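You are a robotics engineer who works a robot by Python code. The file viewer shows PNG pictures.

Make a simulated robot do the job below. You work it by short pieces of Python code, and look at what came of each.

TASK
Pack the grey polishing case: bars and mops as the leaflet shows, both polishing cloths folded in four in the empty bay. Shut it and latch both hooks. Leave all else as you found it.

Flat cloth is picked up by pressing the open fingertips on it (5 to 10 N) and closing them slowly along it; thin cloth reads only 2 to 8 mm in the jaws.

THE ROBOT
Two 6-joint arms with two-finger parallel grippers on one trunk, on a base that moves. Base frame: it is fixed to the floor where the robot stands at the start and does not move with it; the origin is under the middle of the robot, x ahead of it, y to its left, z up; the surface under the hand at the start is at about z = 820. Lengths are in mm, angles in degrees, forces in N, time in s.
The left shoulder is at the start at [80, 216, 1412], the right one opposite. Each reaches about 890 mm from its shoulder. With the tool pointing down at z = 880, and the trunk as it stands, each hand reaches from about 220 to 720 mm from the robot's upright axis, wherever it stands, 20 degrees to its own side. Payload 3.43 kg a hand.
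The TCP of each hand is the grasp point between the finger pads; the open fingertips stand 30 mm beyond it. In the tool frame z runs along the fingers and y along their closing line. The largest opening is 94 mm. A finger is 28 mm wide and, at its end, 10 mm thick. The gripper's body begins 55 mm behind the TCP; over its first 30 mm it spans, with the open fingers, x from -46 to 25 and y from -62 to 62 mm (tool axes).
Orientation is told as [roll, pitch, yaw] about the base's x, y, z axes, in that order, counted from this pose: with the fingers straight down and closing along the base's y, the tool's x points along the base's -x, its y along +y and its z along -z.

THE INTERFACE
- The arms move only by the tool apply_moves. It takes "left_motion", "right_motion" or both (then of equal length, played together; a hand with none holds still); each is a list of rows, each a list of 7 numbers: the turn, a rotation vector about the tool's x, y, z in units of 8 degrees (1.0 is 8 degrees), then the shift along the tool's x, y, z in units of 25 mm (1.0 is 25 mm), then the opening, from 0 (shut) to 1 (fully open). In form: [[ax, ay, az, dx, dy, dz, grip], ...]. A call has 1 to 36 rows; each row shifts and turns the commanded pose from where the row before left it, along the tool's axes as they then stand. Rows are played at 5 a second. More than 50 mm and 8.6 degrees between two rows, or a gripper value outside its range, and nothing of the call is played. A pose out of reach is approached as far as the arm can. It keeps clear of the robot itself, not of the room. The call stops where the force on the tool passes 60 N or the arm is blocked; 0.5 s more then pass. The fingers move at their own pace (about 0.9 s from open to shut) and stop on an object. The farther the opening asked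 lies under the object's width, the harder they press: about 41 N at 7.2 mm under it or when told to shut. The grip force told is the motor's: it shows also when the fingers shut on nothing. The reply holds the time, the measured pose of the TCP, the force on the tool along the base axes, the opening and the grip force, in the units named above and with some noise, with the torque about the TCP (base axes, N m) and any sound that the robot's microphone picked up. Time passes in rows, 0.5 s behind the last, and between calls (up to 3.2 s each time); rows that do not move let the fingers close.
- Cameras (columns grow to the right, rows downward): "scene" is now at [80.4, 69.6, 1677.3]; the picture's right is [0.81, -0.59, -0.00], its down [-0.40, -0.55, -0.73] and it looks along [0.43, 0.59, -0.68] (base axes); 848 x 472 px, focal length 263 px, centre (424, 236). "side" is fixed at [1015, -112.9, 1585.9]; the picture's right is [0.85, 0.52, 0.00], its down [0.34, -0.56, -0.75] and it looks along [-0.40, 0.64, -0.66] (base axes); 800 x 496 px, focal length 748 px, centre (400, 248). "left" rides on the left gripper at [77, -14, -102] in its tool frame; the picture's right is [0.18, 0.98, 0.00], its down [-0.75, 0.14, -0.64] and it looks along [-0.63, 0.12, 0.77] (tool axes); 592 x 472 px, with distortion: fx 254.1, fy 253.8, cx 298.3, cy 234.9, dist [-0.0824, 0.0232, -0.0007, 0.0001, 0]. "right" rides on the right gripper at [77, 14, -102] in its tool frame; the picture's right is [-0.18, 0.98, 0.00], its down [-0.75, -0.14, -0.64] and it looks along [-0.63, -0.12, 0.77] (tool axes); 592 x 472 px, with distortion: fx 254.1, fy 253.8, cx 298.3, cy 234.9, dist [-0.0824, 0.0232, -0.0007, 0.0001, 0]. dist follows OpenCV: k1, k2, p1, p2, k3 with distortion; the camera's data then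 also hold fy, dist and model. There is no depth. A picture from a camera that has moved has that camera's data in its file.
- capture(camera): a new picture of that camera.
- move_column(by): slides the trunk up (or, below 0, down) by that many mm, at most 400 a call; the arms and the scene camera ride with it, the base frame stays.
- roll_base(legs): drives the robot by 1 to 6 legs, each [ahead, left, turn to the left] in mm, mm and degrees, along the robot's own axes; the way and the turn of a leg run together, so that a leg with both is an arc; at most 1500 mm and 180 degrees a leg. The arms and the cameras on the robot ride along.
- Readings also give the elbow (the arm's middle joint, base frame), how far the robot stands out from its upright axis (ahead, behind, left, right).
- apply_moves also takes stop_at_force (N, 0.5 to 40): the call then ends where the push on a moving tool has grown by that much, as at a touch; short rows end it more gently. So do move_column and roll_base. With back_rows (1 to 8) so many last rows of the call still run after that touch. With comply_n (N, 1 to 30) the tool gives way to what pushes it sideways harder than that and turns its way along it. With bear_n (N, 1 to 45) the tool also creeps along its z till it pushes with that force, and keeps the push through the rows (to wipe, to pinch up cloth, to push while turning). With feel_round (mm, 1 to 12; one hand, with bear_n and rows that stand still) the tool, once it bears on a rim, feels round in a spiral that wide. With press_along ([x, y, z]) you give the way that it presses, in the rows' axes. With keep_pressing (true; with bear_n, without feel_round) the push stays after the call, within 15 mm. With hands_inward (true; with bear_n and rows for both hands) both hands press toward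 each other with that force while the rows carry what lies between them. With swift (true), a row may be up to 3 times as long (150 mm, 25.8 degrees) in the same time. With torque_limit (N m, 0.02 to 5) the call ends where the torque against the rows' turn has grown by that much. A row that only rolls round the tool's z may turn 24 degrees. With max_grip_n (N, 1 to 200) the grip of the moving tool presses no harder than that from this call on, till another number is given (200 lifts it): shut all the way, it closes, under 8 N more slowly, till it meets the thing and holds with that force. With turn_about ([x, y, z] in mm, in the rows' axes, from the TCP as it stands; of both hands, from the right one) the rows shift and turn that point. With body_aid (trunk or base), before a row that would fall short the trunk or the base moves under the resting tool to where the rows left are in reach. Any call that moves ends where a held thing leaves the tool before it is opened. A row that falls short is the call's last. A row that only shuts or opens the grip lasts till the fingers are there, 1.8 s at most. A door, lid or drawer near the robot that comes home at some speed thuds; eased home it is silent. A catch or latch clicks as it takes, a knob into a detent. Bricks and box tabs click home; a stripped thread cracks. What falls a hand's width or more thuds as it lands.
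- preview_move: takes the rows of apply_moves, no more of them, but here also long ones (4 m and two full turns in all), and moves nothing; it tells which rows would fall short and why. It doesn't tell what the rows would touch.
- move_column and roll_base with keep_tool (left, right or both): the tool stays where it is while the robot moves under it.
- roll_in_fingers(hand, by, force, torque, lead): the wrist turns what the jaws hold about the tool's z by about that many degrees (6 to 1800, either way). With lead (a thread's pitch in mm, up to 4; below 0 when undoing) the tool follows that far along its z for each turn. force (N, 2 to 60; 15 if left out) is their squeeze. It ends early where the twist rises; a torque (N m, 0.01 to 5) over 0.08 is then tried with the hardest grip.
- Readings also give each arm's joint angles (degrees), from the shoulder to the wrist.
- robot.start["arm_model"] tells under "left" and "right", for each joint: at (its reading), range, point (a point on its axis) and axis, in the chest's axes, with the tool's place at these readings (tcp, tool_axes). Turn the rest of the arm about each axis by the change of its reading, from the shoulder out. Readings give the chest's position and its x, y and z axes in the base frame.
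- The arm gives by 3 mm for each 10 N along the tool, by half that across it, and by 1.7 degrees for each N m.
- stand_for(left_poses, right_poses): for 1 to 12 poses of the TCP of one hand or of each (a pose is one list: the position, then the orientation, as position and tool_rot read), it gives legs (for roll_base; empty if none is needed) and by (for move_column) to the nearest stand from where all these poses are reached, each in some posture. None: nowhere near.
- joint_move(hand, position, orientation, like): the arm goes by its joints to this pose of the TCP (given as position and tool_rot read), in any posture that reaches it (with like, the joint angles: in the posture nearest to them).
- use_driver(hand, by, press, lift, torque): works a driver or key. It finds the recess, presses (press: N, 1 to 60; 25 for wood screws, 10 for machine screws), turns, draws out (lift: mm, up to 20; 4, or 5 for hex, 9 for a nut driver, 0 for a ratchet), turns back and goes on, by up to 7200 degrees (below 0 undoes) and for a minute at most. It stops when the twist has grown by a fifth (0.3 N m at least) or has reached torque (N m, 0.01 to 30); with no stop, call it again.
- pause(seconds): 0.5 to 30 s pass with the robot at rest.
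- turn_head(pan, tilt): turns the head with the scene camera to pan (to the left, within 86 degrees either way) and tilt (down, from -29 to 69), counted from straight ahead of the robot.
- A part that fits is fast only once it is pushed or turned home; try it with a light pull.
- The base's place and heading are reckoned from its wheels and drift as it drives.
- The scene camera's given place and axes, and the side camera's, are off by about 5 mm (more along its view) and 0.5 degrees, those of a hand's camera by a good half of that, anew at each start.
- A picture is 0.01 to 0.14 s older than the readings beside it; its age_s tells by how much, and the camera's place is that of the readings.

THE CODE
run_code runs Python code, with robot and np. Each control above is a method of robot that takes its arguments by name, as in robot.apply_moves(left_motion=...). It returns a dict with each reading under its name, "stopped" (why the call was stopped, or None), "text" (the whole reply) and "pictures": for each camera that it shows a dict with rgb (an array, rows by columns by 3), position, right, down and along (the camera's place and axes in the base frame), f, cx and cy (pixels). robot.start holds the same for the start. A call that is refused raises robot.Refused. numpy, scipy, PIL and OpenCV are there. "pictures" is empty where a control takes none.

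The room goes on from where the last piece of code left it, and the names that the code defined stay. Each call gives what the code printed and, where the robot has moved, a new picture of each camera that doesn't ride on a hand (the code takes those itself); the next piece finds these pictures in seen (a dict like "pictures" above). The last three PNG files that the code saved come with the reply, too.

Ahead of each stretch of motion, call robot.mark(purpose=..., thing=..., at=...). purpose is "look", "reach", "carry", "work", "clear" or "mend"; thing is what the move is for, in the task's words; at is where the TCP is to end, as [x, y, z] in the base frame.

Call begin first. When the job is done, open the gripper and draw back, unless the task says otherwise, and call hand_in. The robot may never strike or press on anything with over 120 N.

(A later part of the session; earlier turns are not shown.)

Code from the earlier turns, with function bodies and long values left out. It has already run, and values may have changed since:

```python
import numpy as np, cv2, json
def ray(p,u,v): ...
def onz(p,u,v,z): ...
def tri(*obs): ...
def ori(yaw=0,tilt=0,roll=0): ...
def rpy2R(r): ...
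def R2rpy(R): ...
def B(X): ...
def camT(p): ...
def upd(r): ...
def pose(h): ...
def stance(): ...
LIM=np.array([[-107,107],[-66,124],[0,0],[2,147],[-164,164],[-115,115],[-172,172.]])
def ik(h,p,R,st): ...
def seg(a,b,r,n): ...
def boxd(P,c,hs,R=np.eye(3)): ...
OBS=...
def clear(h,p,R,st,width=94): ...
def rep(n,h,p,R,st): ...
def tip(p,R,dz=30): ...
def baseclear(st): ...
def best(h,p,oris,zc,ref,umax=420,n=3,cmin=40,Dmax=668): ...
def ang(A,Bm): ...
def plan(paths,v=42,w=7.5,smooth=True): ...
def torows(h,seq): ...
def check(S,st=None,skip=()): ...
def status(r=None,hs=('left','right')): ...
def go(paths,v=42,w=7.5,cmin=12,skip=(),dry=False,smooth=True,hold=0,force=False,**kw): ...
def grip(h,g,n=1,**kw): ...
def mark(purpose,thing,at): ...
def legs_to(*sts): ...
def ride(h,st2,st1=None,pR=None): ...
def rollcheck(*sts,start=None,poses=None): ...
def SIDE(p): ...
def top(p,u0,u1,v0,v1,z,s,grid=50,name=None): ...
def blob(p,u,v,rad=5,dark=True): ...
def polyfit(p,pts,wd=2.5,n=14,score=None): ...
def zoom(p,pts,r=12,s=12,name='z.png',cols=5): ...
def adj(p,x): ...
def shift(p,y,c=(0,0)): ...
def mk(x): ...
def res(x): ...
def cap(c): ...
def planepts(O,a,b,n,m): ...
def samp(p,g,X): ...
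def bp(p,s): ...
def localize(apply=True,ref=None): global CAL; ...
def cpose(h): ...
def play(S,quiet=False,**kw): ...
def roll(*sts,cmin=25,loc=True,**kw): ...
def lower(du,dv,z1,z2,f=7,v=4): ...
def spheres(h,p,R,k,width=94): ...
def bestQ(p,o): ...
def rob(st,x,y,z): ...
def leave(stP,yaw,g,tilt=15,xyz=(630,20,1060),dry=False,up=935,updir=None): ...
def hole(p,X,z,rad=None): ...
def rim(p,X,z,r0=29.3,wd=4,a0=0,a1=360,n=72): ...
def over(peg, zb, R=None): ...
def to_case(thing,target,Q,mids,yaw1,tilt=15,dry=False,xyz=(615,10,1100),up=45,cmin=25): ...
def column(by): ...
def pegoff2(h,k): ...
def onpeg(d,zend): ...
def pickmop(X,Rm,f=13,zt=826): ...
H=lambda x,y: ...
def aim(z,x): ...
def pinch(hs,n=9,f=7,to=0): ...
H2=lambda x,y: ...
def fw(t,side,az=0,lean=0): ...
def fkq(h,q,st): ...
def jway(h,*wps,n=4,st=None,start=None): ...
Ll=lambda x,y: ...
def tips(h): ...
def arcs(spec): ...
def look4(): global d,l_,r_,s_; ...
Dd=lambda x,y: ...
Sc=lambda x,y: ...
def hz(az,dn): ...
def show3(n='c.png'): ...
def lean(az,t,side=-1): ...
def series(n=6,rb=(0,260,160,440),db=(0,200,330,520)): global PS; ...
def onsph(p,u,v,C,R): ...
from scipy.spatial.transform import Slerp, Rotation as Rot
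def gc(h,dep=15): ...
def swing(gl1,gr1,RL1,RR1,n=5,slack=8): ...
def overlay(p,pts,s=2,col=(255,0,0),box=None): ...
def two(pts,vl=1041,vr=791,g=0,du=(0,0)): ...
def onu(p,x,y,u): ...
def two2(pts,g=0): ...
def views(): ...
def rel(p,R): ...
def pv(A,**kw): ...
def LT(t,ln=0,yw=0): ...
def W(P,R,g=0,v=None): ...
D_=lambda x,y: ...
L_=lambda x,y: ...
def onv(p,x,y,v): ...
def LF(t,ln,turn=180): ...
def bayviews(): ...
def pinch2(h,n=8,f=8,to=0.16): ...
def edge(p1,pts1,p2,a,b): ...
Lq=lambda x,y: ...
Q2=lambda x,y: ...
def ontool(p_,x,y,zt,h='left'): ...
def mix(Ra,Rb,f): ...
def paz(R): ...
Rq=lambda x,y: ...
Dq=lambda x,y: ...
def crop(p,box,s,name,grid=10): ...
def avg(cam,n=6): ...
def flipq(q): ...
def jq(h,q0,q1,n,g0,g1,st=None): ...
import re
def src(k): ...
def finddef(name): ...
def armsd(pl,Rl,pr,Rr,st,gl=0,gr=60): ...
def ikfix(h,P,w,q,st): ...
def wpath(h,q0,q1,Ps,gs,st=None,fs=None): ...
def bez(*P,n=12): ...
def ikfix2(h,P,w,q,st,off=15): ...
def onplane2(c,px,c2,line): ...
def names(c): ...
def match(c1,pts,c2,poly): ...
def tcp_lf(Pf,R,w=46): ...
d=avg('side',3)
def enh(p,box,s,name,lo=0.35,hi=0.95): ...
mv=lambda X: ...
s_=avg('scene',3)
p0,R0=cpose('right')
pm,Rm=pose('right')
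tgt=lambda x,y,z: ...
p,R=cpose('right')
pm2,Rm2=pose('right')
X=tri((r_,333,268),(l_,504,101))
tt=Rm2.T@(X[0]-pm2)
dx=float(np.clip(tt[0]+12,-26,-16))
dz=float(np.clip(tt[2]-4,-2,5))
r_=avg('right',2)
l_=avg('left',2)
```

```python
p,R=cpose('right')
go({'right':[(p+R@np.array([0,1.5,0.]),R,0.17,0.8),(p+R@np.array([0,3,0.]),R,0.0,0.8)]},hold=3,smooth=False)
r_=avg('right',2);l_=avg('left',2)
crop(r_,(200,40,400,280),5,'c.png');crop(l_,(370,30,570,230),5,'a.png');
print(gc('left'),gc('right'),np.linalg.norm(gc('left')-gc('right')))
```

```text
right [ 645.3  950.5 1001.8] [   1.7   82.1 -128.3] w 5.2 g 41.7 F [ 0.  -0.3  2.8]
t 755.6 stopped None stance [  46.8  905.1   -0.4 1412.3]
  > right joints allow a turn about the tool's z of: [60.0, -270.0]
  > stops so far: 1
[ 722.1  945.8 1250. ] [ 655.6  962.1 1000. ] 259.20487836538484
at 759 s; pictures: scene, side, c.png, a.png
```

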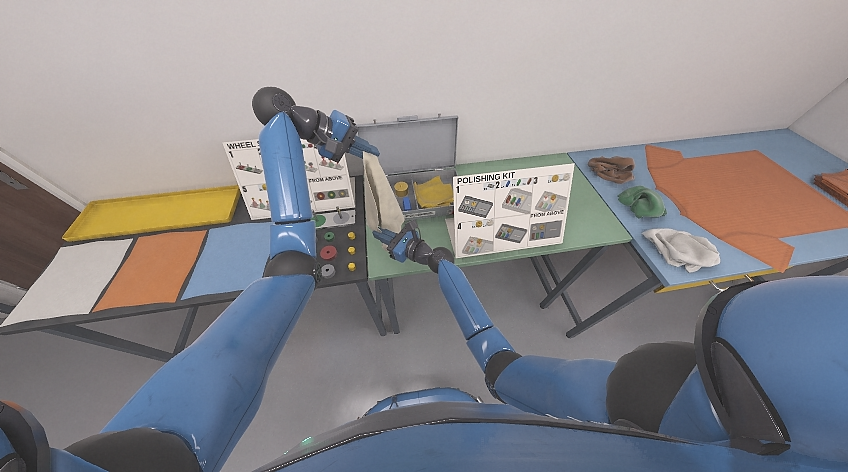

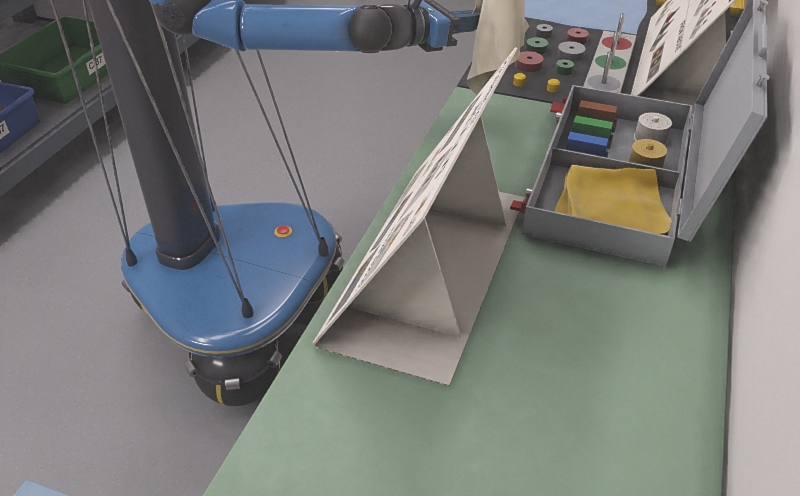

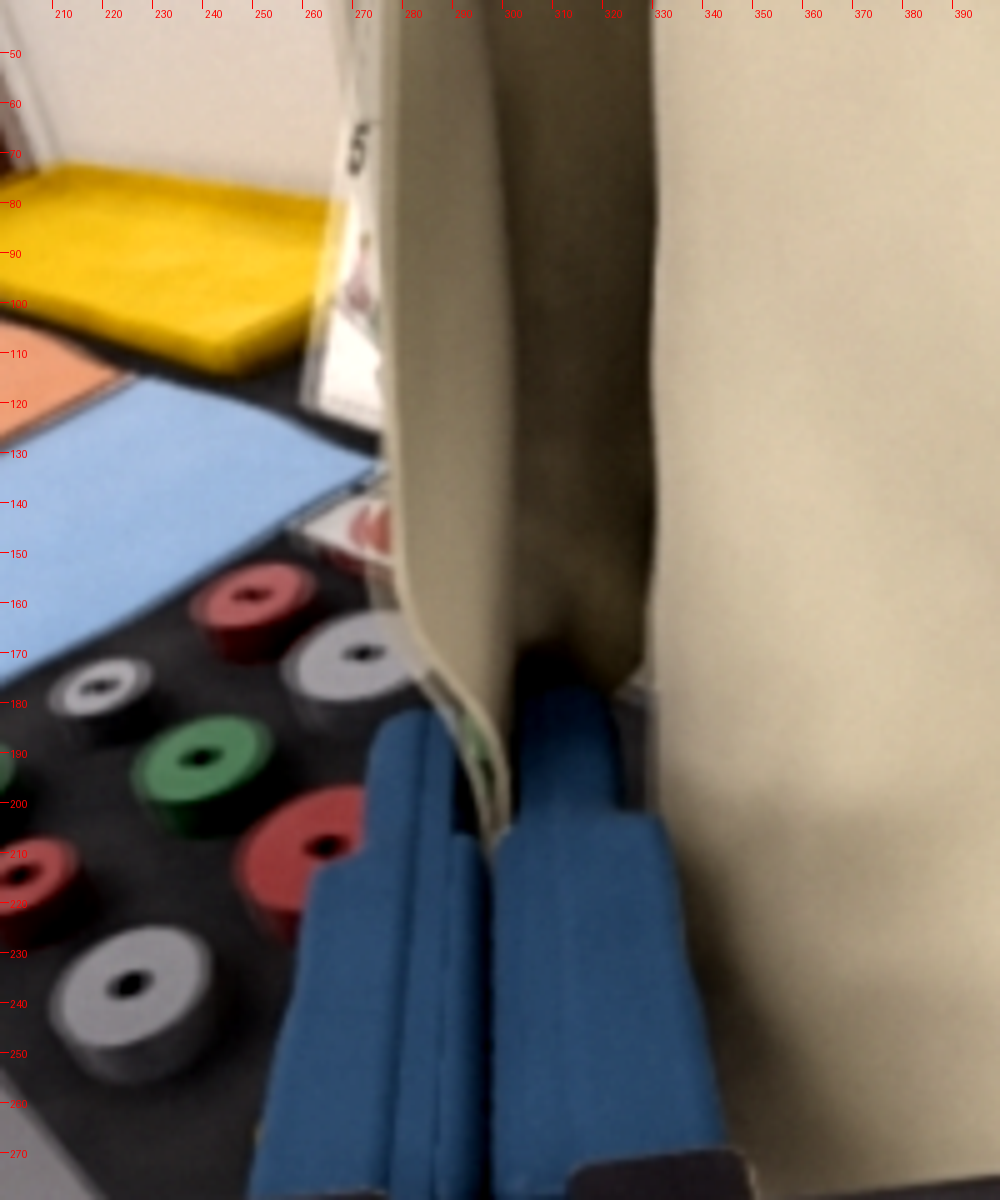

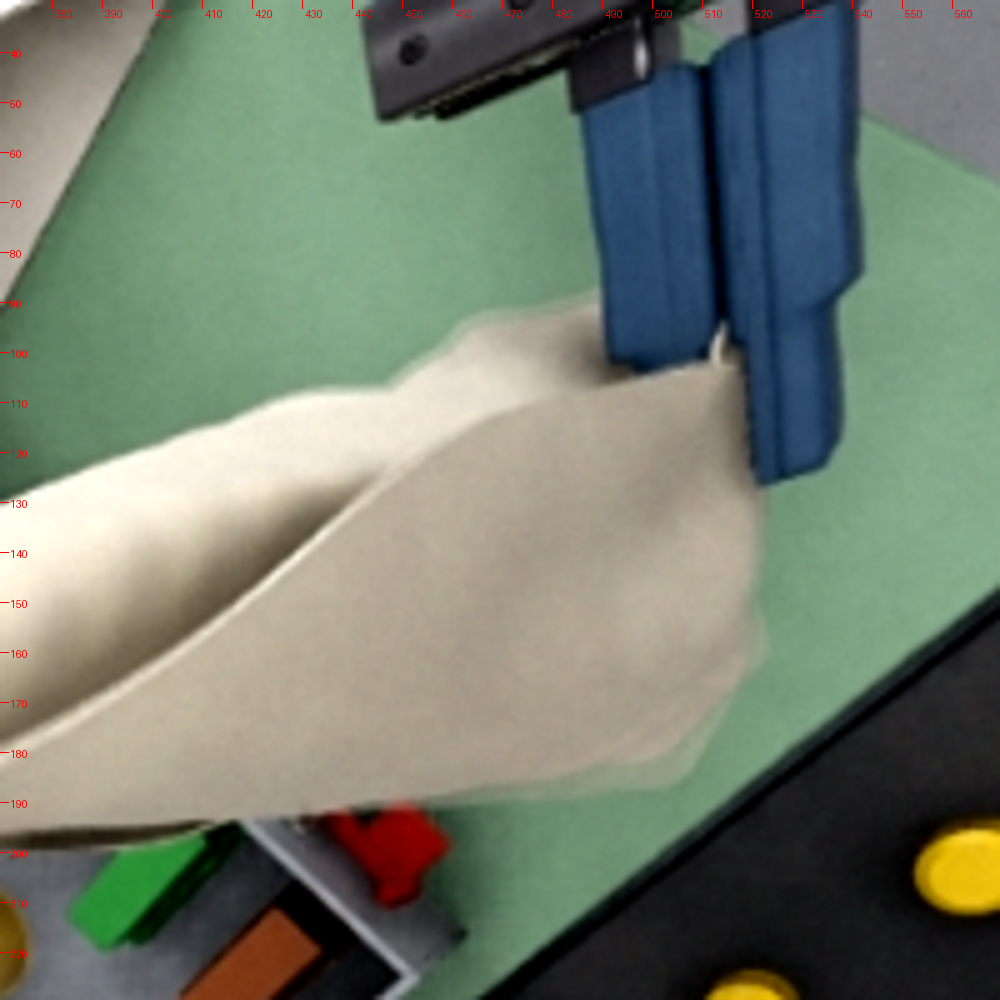

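```python
st=stance()
RL1,RR1=fw(45,-1),fw(45,1)
TL1=np.array([560,1043,1100.]);TR1=np.array([560,785,1100.])
gl1=TL1-RL1[:,2]*15;gr1=TR1-RR1[:,2]*15
gl,gr=gc('left'),gc('right')
q0=ik('right',*cpose('right'),st)['q'];q1=ik('right',tip(TR1,RR1),RR1,st)['q']
ql0=ik('left',*cpose('left'),st)['q'];ql1=ik('left',tip(TL1,RL1),RL1,st)['q'];print(q0.round(),q1.round(),ql0.round(),ql1.round())
n=24;AL=[];AR=[];q=q0;ql=ql0
m0=(gl+gr)/2;m1=(gl1+gr1)/2;d0=gl-gr;d1=gl1-gr1;La,Lb=np.linalg.norm(d0),np.linalg.norm(d1)
ax=np.cross(d0,d1);an=np.arctan2(np.linalg.norm(ax),d0@d1);ax/=np.linalg.norm(ax)
for f in np.linspace(0,1,n+1)[1:]:
    dd=Rot.from_rotvec(ax*an*f).apply(d0/La)*(La+(Lb-La)*f-12*max(np.sin(np.pi*f),0)**.7);m=m0+(m1-m0)*np.array([f**1.2,f**.7,f])+np.array([0,0,14*np.sin(np.pi*f)])
    ql=ikfix2('left',m+dd/2,ql0[4:]+(ql1[4:]-ql0[4:])*f,ql,st);pl,Rl=fkq('left',ql,st);AL.append((pl,Rl,0))
    q=ikfix2('right',m-dd/2,q0[4:]+(q1[4:]-q0[4:])*f,q,st);p,R=fkq('right',q,st);AR.append((p,R,0))
    e=dd/np.linalg.norm(dd)
    if round(f*n)%3==0: print((m+dd/2).round(),(m-dd/2).round(),'in L',(Rl.T@-e).round(2),'in R',(R.T@e).round(2),round(np.linalg.norm(dd)))
A={'left':AL,'right':AR}
S=go(A,dry=True,v=16,w=6);t_=pv(A,v=16,w=6);print(t_)
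assert 'every row' in t_
mark('work','cream polishing cloth, spreading it',AR[-1][0])
go(A,v=16,w=6,hold=3)
r=upd(robot.pause(seconds=2))
show3()
crop(s_,(330,180,510,340),6,'a.png');crop(d,(340,0,540,200),5,'b.png');
```

```text
[-16.   8.   0.  84.  74. -36. 104.] [-20.   2.   0. 137. -14. -95. 103.] [  -1.   49.    0.   85.   49. -108.   44.] [-16.   1.   0. 138. -11. -95. 101.]
[ 710.  962. 1250.] [ 645.  927. 1008.] in L [0.4 0.7 0.6] in R [1.  0.3 0.1] 253
[ 693.  981. 1245.] [ 632.  897. 1018.] in L [0.5 0.6 0.7] in R [0.9 0.3 0.1] 249
[ 673.  998. 1235.] [ 619.  869. 1031.] in L [0.6 0.5 0.6] in R [0.9 0.3 0.1] 247
[ 651. 1014. 1219.] [ 605.  845. 1045.] in L [0.7 0.4 0.6] in R [0.9 0.3 0.1] 247
[ 628. 1026. 1198.] [ 591.  824. 1060.] in L [0.8 0.3 0.5] in R [0.9 0.3 0.1] 247
[ 603. 1035. 1172.] [ 577.  807. 1076.] in L [0.9 0.2 0.3] in R [1.  0.2 0.1] 249
[ 577. 1041. 1142.] [ 563.  794. 1093.] in L [1.  0.1 0.2] in R [1.  0.1 0. ] 252
[ 549. 1043. 1111.] [ 549.  785. 1111.] in L [ 1. -0.  0.] in R [1. 0. 0.] 258
check {'left': {'rows': 21, 'clear': (276, 'leaflet', 0), 'D': 548, 'bad': []}, 'right': {'rows': 21, 'clear': (129, 'leaflet', 4), 'D': 554, 'bad': []}, 'arms': 42}
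every row is in reach
left [ 538.6 1043.4 1120.8] [-45.   0.  90.] w 6.0 g 40.7 F [-0.3 -0.   2.8]
right [ 538.3  785.3 1121.2] [ 45.   -0.1 -89.9] w 5.5 g 41.4 F [ 2.7 -2.7 -0.2]
t 768.0 stopped None stance [  46.8  905.2   -0.4 1412.3]
  > left joints allow a turn about the tool's z of: [270.0, -70.0]
  > right joints allow a turn about the tool's z of: [70.0, -270.0]
  > stops so far: 1
at 773 s; pictures: scene, side, c.png, a.png, b.png
```

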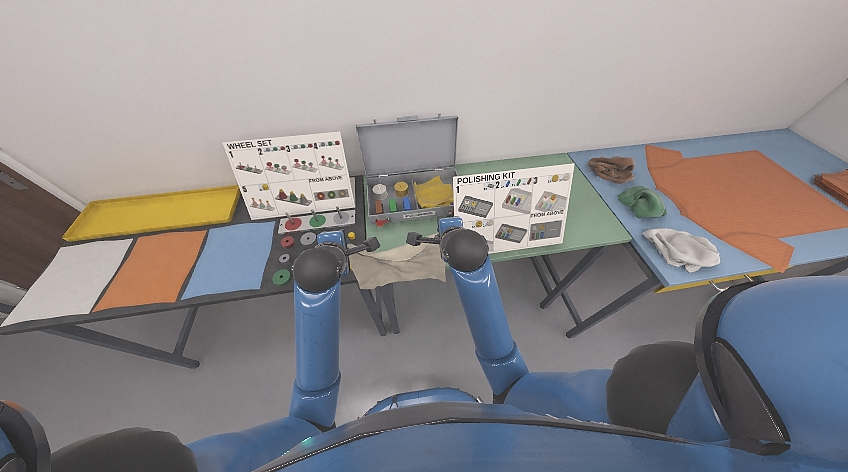

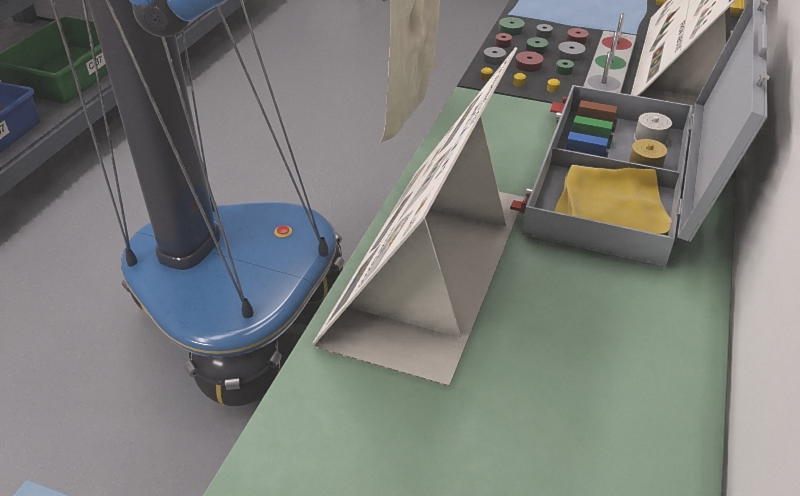

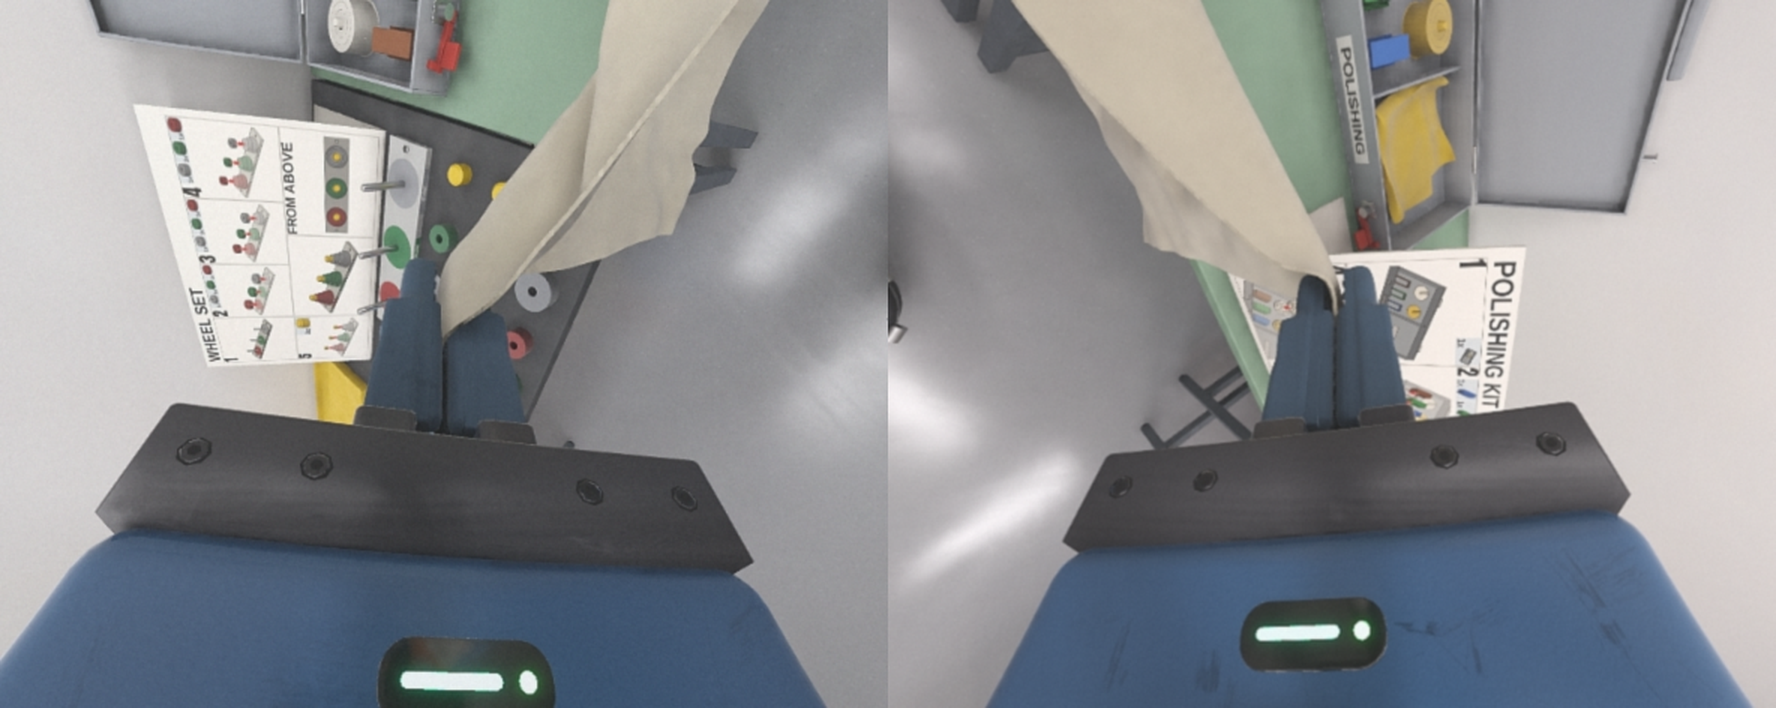

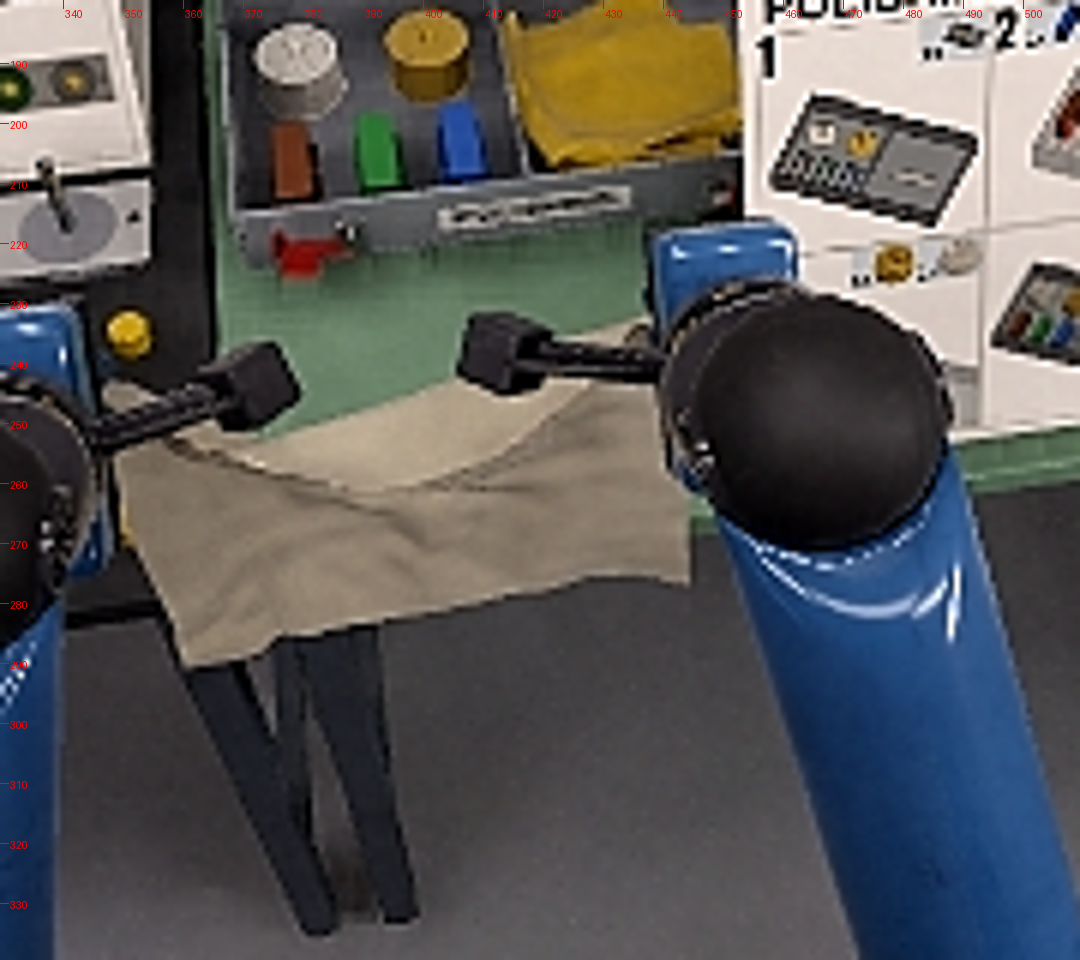

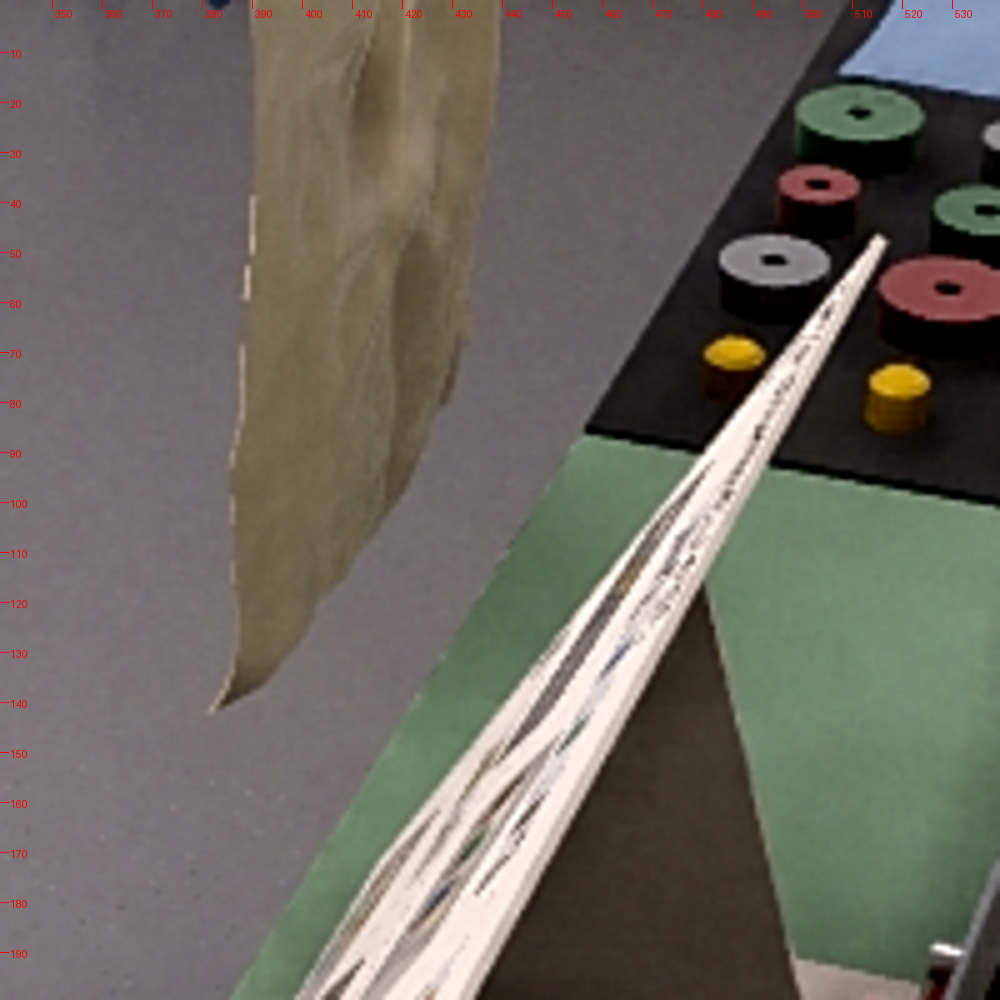

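```python
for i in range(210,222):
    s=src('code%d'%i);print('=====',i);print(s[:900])
r_=avg('right',3);d=avg('side',3);s_=avg('scene',3);l_=avg('left',3)
print('D',tri((s_,444,276.5),(d,382,142)));print('C',tri((s_,360.5,290.5),(l_,464,134)),tri((s_,360.5,290.5),(d,428,80)))
```

```text
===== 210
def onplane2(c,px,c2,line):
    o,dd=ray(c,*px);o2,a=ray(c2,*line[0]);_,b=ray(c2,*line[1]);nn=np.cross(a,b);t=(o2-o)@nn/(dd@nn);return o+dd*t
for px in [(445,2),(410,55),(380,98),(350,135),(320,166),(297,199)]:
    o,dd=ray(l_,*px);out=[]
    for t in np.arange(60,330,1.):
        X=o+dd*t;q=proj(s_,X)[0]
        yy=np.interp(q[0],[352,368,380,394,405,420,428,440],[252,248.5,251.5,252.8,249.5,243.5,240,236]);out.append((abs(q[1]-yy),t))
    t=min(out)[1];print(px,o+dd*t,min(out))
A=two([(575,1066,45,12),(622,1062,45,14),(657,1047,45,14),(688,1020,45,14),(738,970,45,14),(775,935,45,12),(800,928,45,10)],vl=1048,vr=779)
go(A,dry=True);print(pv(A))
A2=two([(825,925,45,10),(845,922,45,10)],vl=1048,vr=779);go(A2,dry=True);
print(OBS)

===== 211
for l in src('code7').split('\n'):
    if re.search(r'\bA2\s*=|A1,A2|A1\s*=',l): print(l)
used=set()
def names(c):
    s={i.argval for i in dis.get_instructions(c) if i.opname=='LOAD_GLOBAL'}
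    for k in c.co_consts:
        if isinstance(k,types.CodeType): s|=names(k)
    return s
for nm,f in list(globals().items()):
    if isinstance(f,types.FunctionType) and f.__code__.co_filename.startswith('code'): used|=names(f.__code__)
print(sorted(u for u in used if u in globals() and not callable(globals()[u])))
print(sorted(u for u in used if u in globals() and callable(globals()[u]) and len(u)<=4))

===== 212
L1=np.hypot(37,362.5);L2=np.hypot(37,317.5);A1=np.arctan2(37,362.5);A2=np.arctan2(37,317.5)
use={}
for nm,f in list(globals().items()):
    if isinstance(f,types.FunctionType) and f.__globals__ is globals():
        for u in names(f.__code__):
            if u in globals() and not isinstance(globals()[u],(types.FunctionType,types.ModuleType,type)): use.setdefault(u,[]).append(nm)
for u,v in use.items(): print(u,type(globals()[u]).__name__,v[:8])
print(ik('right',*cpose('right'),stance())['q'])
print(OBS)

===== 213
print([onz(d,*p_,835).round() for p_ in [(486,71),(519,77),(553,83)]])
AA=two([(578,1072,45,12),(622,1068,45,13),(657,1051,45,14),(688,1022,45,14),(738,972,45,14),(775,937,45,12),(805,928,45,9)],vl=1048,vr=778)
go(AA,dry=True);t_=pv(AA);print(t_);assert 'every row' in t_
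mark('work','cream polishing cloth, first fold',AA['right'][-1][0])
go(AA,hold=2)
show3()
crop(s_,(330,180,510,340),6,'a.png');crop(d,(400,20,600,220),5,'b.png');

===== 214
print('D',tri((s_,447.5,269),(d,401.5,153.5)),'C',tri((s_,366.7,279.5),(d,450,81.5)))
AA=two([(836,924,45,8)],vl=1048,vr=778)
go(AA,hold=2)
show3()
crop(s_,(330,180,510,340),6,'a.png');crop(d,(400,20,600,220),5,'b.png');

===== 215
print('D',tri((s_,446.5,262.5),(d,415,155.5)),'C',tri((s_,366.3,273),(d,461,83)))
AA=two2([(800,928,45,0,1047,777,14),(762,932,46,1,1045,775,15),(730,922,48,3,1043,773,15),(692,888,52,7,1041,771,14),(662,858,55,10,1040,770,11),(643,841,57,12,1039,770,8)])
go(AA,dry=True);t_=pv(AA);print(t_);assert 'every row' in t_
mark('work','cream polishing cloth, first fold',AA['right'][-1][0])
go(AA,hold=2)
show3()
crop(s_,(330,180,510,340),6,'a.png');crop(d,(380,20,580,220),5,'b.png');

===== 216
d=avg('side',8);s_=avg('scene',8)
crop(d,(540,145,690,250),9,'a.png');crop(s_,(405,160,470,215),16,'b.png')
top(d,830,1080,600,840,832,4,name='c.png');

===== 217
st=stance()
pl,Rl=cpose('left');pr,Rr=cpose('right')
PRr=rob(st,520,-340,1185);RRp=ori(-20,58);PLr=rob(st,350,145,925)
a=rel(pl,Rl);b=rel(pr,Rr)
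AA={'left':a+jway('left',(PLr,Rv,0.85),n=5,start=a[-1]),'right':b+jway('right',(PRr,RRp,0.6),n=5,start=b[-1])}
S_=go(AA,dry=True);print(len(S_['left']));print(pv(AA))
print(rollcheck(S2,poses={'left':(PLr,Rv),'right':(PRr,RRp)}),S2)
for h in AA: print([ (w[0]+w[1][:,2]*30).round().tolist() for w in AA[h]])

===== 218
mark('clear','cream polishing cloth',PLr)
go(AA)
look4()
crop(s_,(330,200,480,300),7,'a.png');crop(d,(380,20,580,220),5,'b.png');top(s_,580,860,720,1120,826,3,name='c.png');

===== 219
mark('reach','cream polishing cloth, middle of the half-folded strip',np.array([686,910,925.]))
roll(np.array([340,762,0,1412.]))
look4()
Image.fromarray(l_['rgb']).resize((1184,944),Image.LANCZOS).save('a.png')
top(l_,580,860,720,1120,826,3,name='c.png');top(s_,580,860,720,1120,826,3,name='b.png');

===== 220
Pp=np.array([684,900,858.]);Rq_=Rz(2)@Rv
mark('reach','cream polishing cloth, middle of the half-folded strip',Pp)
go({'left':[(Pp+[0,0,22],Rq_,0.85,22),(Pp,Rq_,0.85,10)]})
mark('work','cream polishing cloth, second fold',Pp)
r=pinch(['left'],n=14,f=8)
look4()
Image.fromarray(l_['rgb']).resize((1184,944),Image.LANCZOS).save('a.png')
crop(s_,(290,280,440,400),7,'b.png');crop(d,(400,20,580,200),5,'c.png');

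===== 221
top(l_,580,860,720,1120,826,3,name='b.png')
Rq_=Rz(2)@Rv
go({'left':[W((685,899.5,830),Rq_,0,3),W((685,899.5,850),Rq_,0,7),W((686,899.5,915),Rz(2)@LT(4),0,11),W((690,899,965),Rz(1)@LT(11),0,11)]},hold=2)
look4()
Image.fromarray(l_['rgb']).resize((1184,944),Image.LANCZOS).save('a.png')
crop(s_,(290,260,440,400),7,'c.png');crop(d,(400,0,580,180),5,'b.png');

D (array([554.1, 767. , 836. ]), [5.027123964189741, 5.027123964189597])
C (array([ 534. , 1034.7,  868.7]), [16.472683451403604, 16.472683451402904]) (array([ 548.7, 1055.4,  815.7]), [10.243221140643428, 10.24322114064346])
at 784 s; pictures: none, as the robot has not moved
```

```python
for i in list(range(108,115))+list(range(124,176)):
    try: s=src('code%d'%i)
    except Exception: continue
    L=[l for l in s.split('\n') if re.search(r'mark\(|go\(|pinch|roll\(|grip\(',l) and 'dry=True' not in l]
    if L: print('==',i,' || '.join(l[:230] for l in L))
print(finddef('pinch')[-1][1]);print(finddef('spheres')[-1][1]);print(OBS);print(LIM)
```

```text
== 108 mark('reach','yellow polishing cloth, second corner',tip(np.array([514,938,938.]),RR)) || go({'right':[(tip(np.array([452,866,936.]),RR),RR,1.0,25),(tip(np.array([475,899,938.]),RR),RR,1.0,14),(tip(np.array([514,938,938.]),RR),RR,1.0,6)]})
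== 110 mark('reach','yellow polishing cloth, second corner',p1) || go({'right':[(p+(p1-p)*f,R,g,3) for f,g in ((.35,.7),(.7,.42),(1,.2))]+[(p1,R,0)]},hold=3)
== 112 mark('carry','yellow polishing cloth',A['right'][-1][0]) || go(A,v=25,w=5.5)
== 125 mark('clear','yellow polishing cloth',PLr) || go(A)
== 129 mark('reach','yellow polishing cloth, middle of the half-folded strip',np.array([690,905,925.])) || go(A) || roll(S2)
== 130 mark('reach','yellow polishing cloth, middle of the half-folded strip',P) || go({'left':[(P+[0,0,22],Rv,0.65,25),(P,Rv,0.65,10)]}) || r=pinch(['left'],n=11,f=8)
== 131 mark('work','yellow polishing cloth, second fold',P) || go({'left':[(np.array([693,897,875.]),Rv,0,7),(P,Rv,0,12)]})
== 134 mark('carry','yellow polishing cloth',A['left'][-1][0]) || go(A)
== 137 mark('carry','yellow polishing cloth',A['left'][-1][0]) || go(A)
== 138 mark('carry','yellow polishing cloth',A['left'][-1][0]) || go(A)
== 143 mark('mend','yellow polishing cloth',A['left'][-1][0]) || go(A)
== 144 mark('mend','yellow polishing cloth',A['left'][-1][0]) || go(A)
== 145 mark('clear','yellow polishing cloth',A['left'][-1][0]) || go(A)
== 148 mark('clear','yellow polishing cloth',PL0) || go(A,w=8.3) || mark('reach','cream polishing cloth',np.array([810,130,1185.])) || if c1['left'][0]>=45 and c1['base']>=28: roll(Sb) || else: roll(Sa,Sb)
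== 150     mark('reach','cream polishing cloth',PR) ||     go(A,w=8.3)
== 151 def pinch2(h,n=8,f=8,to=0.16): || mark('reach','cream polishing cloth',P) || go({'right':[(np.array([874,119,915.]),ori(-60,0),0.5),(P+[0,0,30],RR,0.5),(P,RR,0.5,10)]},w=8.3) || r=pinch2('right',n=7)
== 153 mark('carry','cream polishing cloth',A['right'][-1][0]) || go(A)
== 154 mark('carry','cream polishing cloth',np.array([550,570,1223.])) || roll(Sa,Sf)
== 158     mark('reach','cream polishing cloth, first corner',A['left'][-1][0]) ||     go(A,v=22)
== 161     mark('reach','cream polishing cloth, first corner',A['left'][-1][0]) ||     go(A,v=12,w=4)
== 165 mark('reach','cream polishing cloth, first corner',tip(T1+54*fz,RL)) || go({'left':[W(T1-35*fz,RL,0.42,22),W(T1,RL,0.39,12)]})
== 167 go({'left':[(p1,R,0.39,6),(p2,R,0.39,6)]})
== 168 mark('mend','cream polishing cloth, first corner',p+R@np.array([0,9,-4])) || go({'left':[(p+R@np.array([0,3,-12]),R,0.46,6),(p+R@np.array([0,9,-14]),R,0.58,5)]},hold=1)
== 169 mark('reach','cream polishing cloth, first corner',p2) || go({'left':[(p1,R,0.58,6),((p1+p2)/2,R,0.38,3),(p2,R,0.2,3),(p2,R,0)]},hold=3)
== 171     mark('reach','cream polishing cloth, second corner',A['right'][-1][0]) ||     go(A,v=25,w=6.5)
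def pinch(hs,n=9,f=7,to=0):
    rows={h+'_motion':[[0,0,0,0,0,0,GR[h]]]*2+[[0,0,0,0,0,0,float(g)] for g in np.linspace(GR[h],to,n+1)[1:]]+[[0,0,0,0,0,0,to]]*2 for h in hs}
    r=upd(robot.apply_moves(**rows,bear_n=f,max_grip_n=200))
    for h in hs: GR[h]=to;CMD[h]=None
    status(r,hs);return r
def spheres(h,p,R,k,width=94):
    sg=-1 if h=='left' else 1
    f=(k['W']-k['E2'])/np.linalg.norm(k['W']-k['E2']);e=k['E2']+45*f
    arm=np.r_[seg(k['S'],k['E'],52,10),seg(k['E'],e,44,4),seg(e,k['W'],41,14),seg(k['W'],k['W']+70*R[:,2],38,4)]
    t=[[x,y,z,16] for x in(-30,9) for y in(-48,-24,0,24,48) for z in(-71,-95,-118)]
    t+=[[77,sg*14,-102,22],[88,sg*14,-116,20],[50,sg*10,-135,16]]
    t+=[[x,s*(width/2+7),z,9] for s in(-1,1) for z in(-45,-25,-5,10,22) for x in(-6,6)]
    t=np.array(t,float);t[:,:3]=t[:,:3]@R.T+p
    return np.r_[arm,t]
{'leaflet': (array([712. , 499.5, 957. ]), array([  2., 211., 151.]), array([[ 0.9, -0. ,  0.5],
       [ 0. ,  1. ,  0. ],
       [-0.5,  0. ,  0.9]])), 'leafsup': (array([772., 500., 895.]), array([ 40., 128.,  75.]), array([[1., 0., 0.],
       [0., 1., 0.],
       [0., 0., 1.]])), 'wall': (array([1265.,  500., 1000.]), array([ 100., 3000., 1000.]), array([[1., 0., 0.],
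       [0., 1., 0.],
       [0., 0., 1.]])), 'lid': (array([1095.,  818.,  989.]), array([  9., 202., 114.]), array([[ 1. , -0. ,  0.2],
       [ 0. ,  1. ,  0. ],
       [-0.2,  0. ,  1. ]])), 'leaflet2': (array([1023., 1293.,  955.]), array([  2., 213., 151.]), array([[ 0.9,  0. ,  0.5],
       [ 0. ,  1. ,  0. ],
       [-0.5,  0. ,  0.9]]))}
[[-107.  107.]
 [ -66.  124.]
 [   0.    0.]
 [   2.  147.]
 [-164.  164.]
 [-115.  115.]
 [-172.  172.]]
at 784 s; pictures: none, as the robot has not moved
```

```python
crop(l_,(200,0,420,230),5,'a.png');crop(r_,(190,90,440,290),5,'b.png')
p,R=pose('left')
for px in [(113,270),(466,308),(65,341),(501,374)]:
    o,dd=ray(l_,*px);o=R.T@(o-p);dd=R.T@dd
    print(px,'z=-55',(o+dd*(-55-o[2])/dd[2]).round(1),'x=25',(o+dd*(25-o[0])/dd[0]).round(1))
print('caps side',[onz(d,*p_,835).round() for p_ in [(486,71),(519,77),(553,83)]])
print('cap left',onz(l_,306.5,116,835))
print('table edge side',[onz(d,*p_,820).round(1) for p_ in [(456,87),(420,153),(386,200)]])
```

```text
(113, 270) z=-55 [ 17.  -56.6 -55. ] x=25 [ 25.  -51.1 -61.1]
(466, 308) z=-55 [ 18.6  51.9 -55. ] x=25 [ 25.   44.6 -60. ]
(65, 341) z=-55 [-33.4 -90.4 -55. ] x=25 [ 25.  -50.5 -79.3]
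(501, 374) z=-55 [-30.3 106.6 -55. ] x=25 [ 25.   44.1 -78.7]
caps side [array([ 655., 1087.,  835.]), array([ 726., 1087.,  835.]), array([ 796., 1087.,  835.])]
cap left [ 793. 1086.  835.]
table edge side [array([ 609.5, 1027.6,  820. ]), array([619.6, 775.6, 820. ]), array([612.4, 624.4, 820. ])]
at 784 s; pictures: a.png, b.png
```

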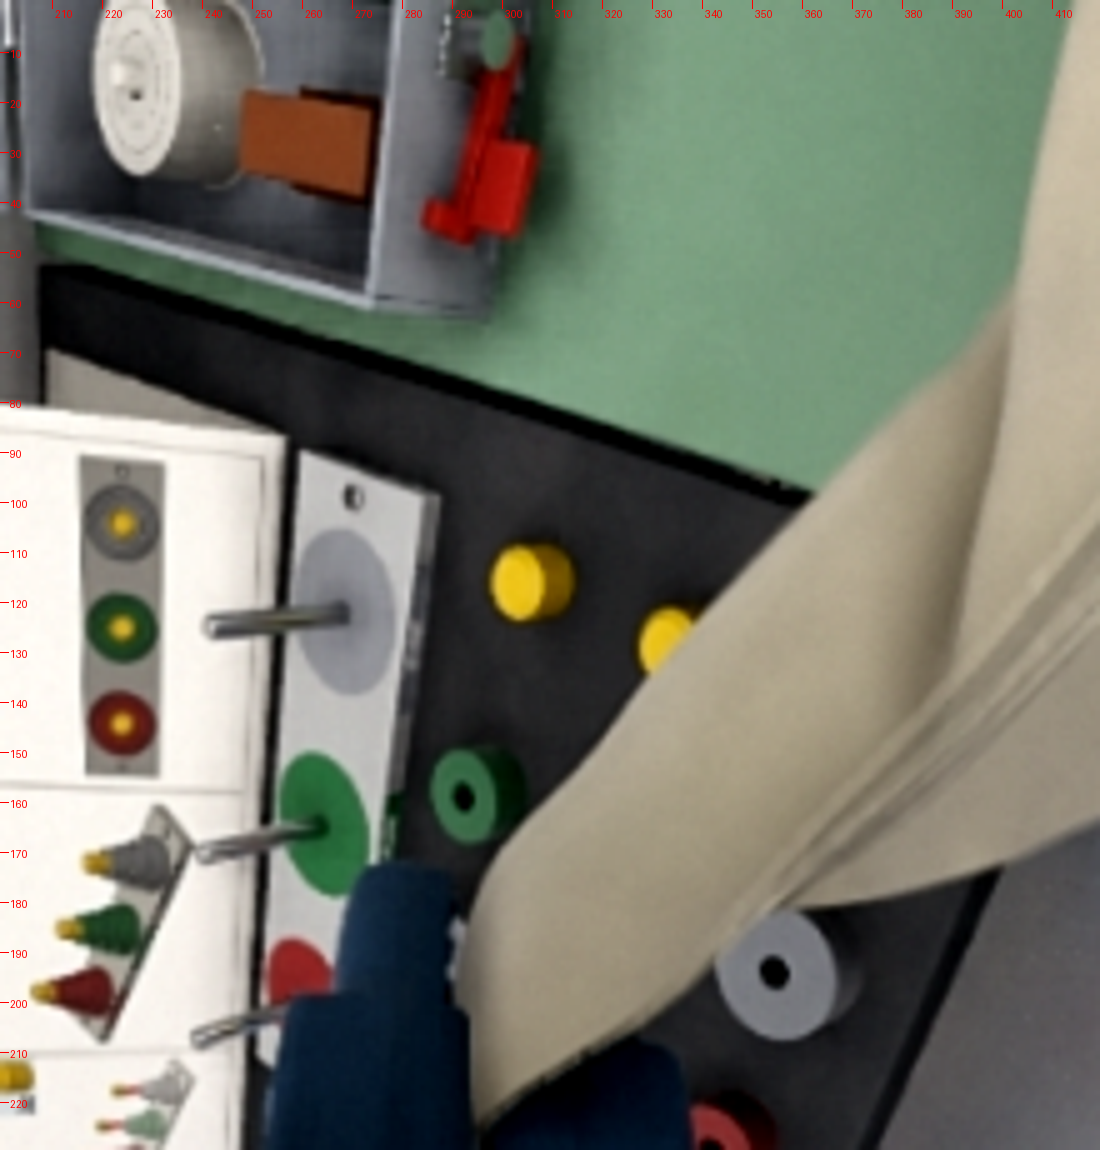

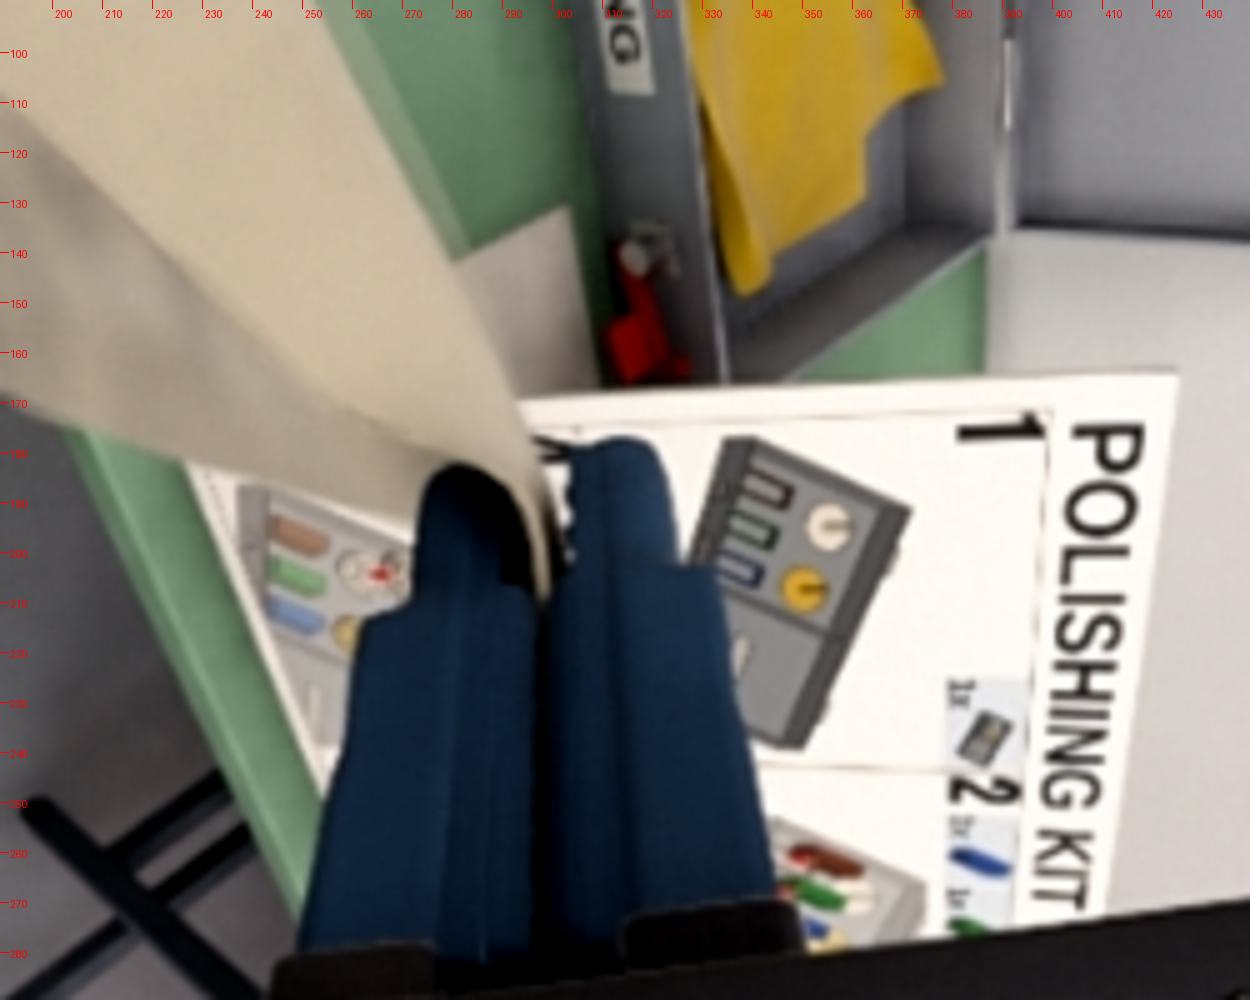

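```python
print('leaflet corner',tri((r_,425,164),(d,515.3,47.5)),'base corner',onz(r_,303.5,131,821))
print('table edge right',[onz(r_,*p_,820).round(1) for p_ in [(212,185),(230,225),(250,268)]])
AA=two([(578,1072,45,12),(622,1068,45,13),(657,1051,45,14),(688,1022,45,14),(738,972,45,14),(772,939,45,12),(792,930,45,9)],vl=1054,vr=782)
go(AA,dry=True);t_=pv(AA);print(t_);assert 'every row' in t_
mark('work','cream polishing cloth, first fold',AA['right'][-1][0])
go(AA,hold=2)
show3()
crop(s_,(330,180,510,340),6,'a.png');crop(d,(370,20,590,220),5,'b.png');
```

```text
leaflet corner (array([ 785.2,  703. , 1088.2]), [1.2954334537786298, 1.2954334537787726]) base corner [833.2 699.4 821. ]
table edge right [array([613.5, 690.5, 820. ]), array([613.8, 605.9, 820. ]), array([614.9, 486.7, 820. ])]
check {'left': {'rows': 26, 'clear': (184, 'leaflet2', 25), 'D': 594, 'bad': []}, 'right': {'rows': 26, 'clear': (25, 'leaflet', 24), 'D': 600, 'bad': []}, 'arms': 43}
every row is in reach
left [ 770.3 1053.7  950.7] [-45.    0.1  90.1] w 6.0 g 40.9 F [-2.2 -0.4  1.7]
right [770.2 781.7 951.5] [ 44.9  -0.1 -89.9] w 5.5 g 41.2 F [ 0.3 -1.9 -1.8]
t 794.5 stopped None stance [  46.7  905.2   -0.4 1412.3]
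  > left joints allow a turn about the tool's z of: [270.0, -70.0]
  > right joints allow a turn about the tool's z of: [70.0, -270.0]
  > stops so far: 1
at 797 s; pictures: scene, side, c.png, a.png, b.png
```

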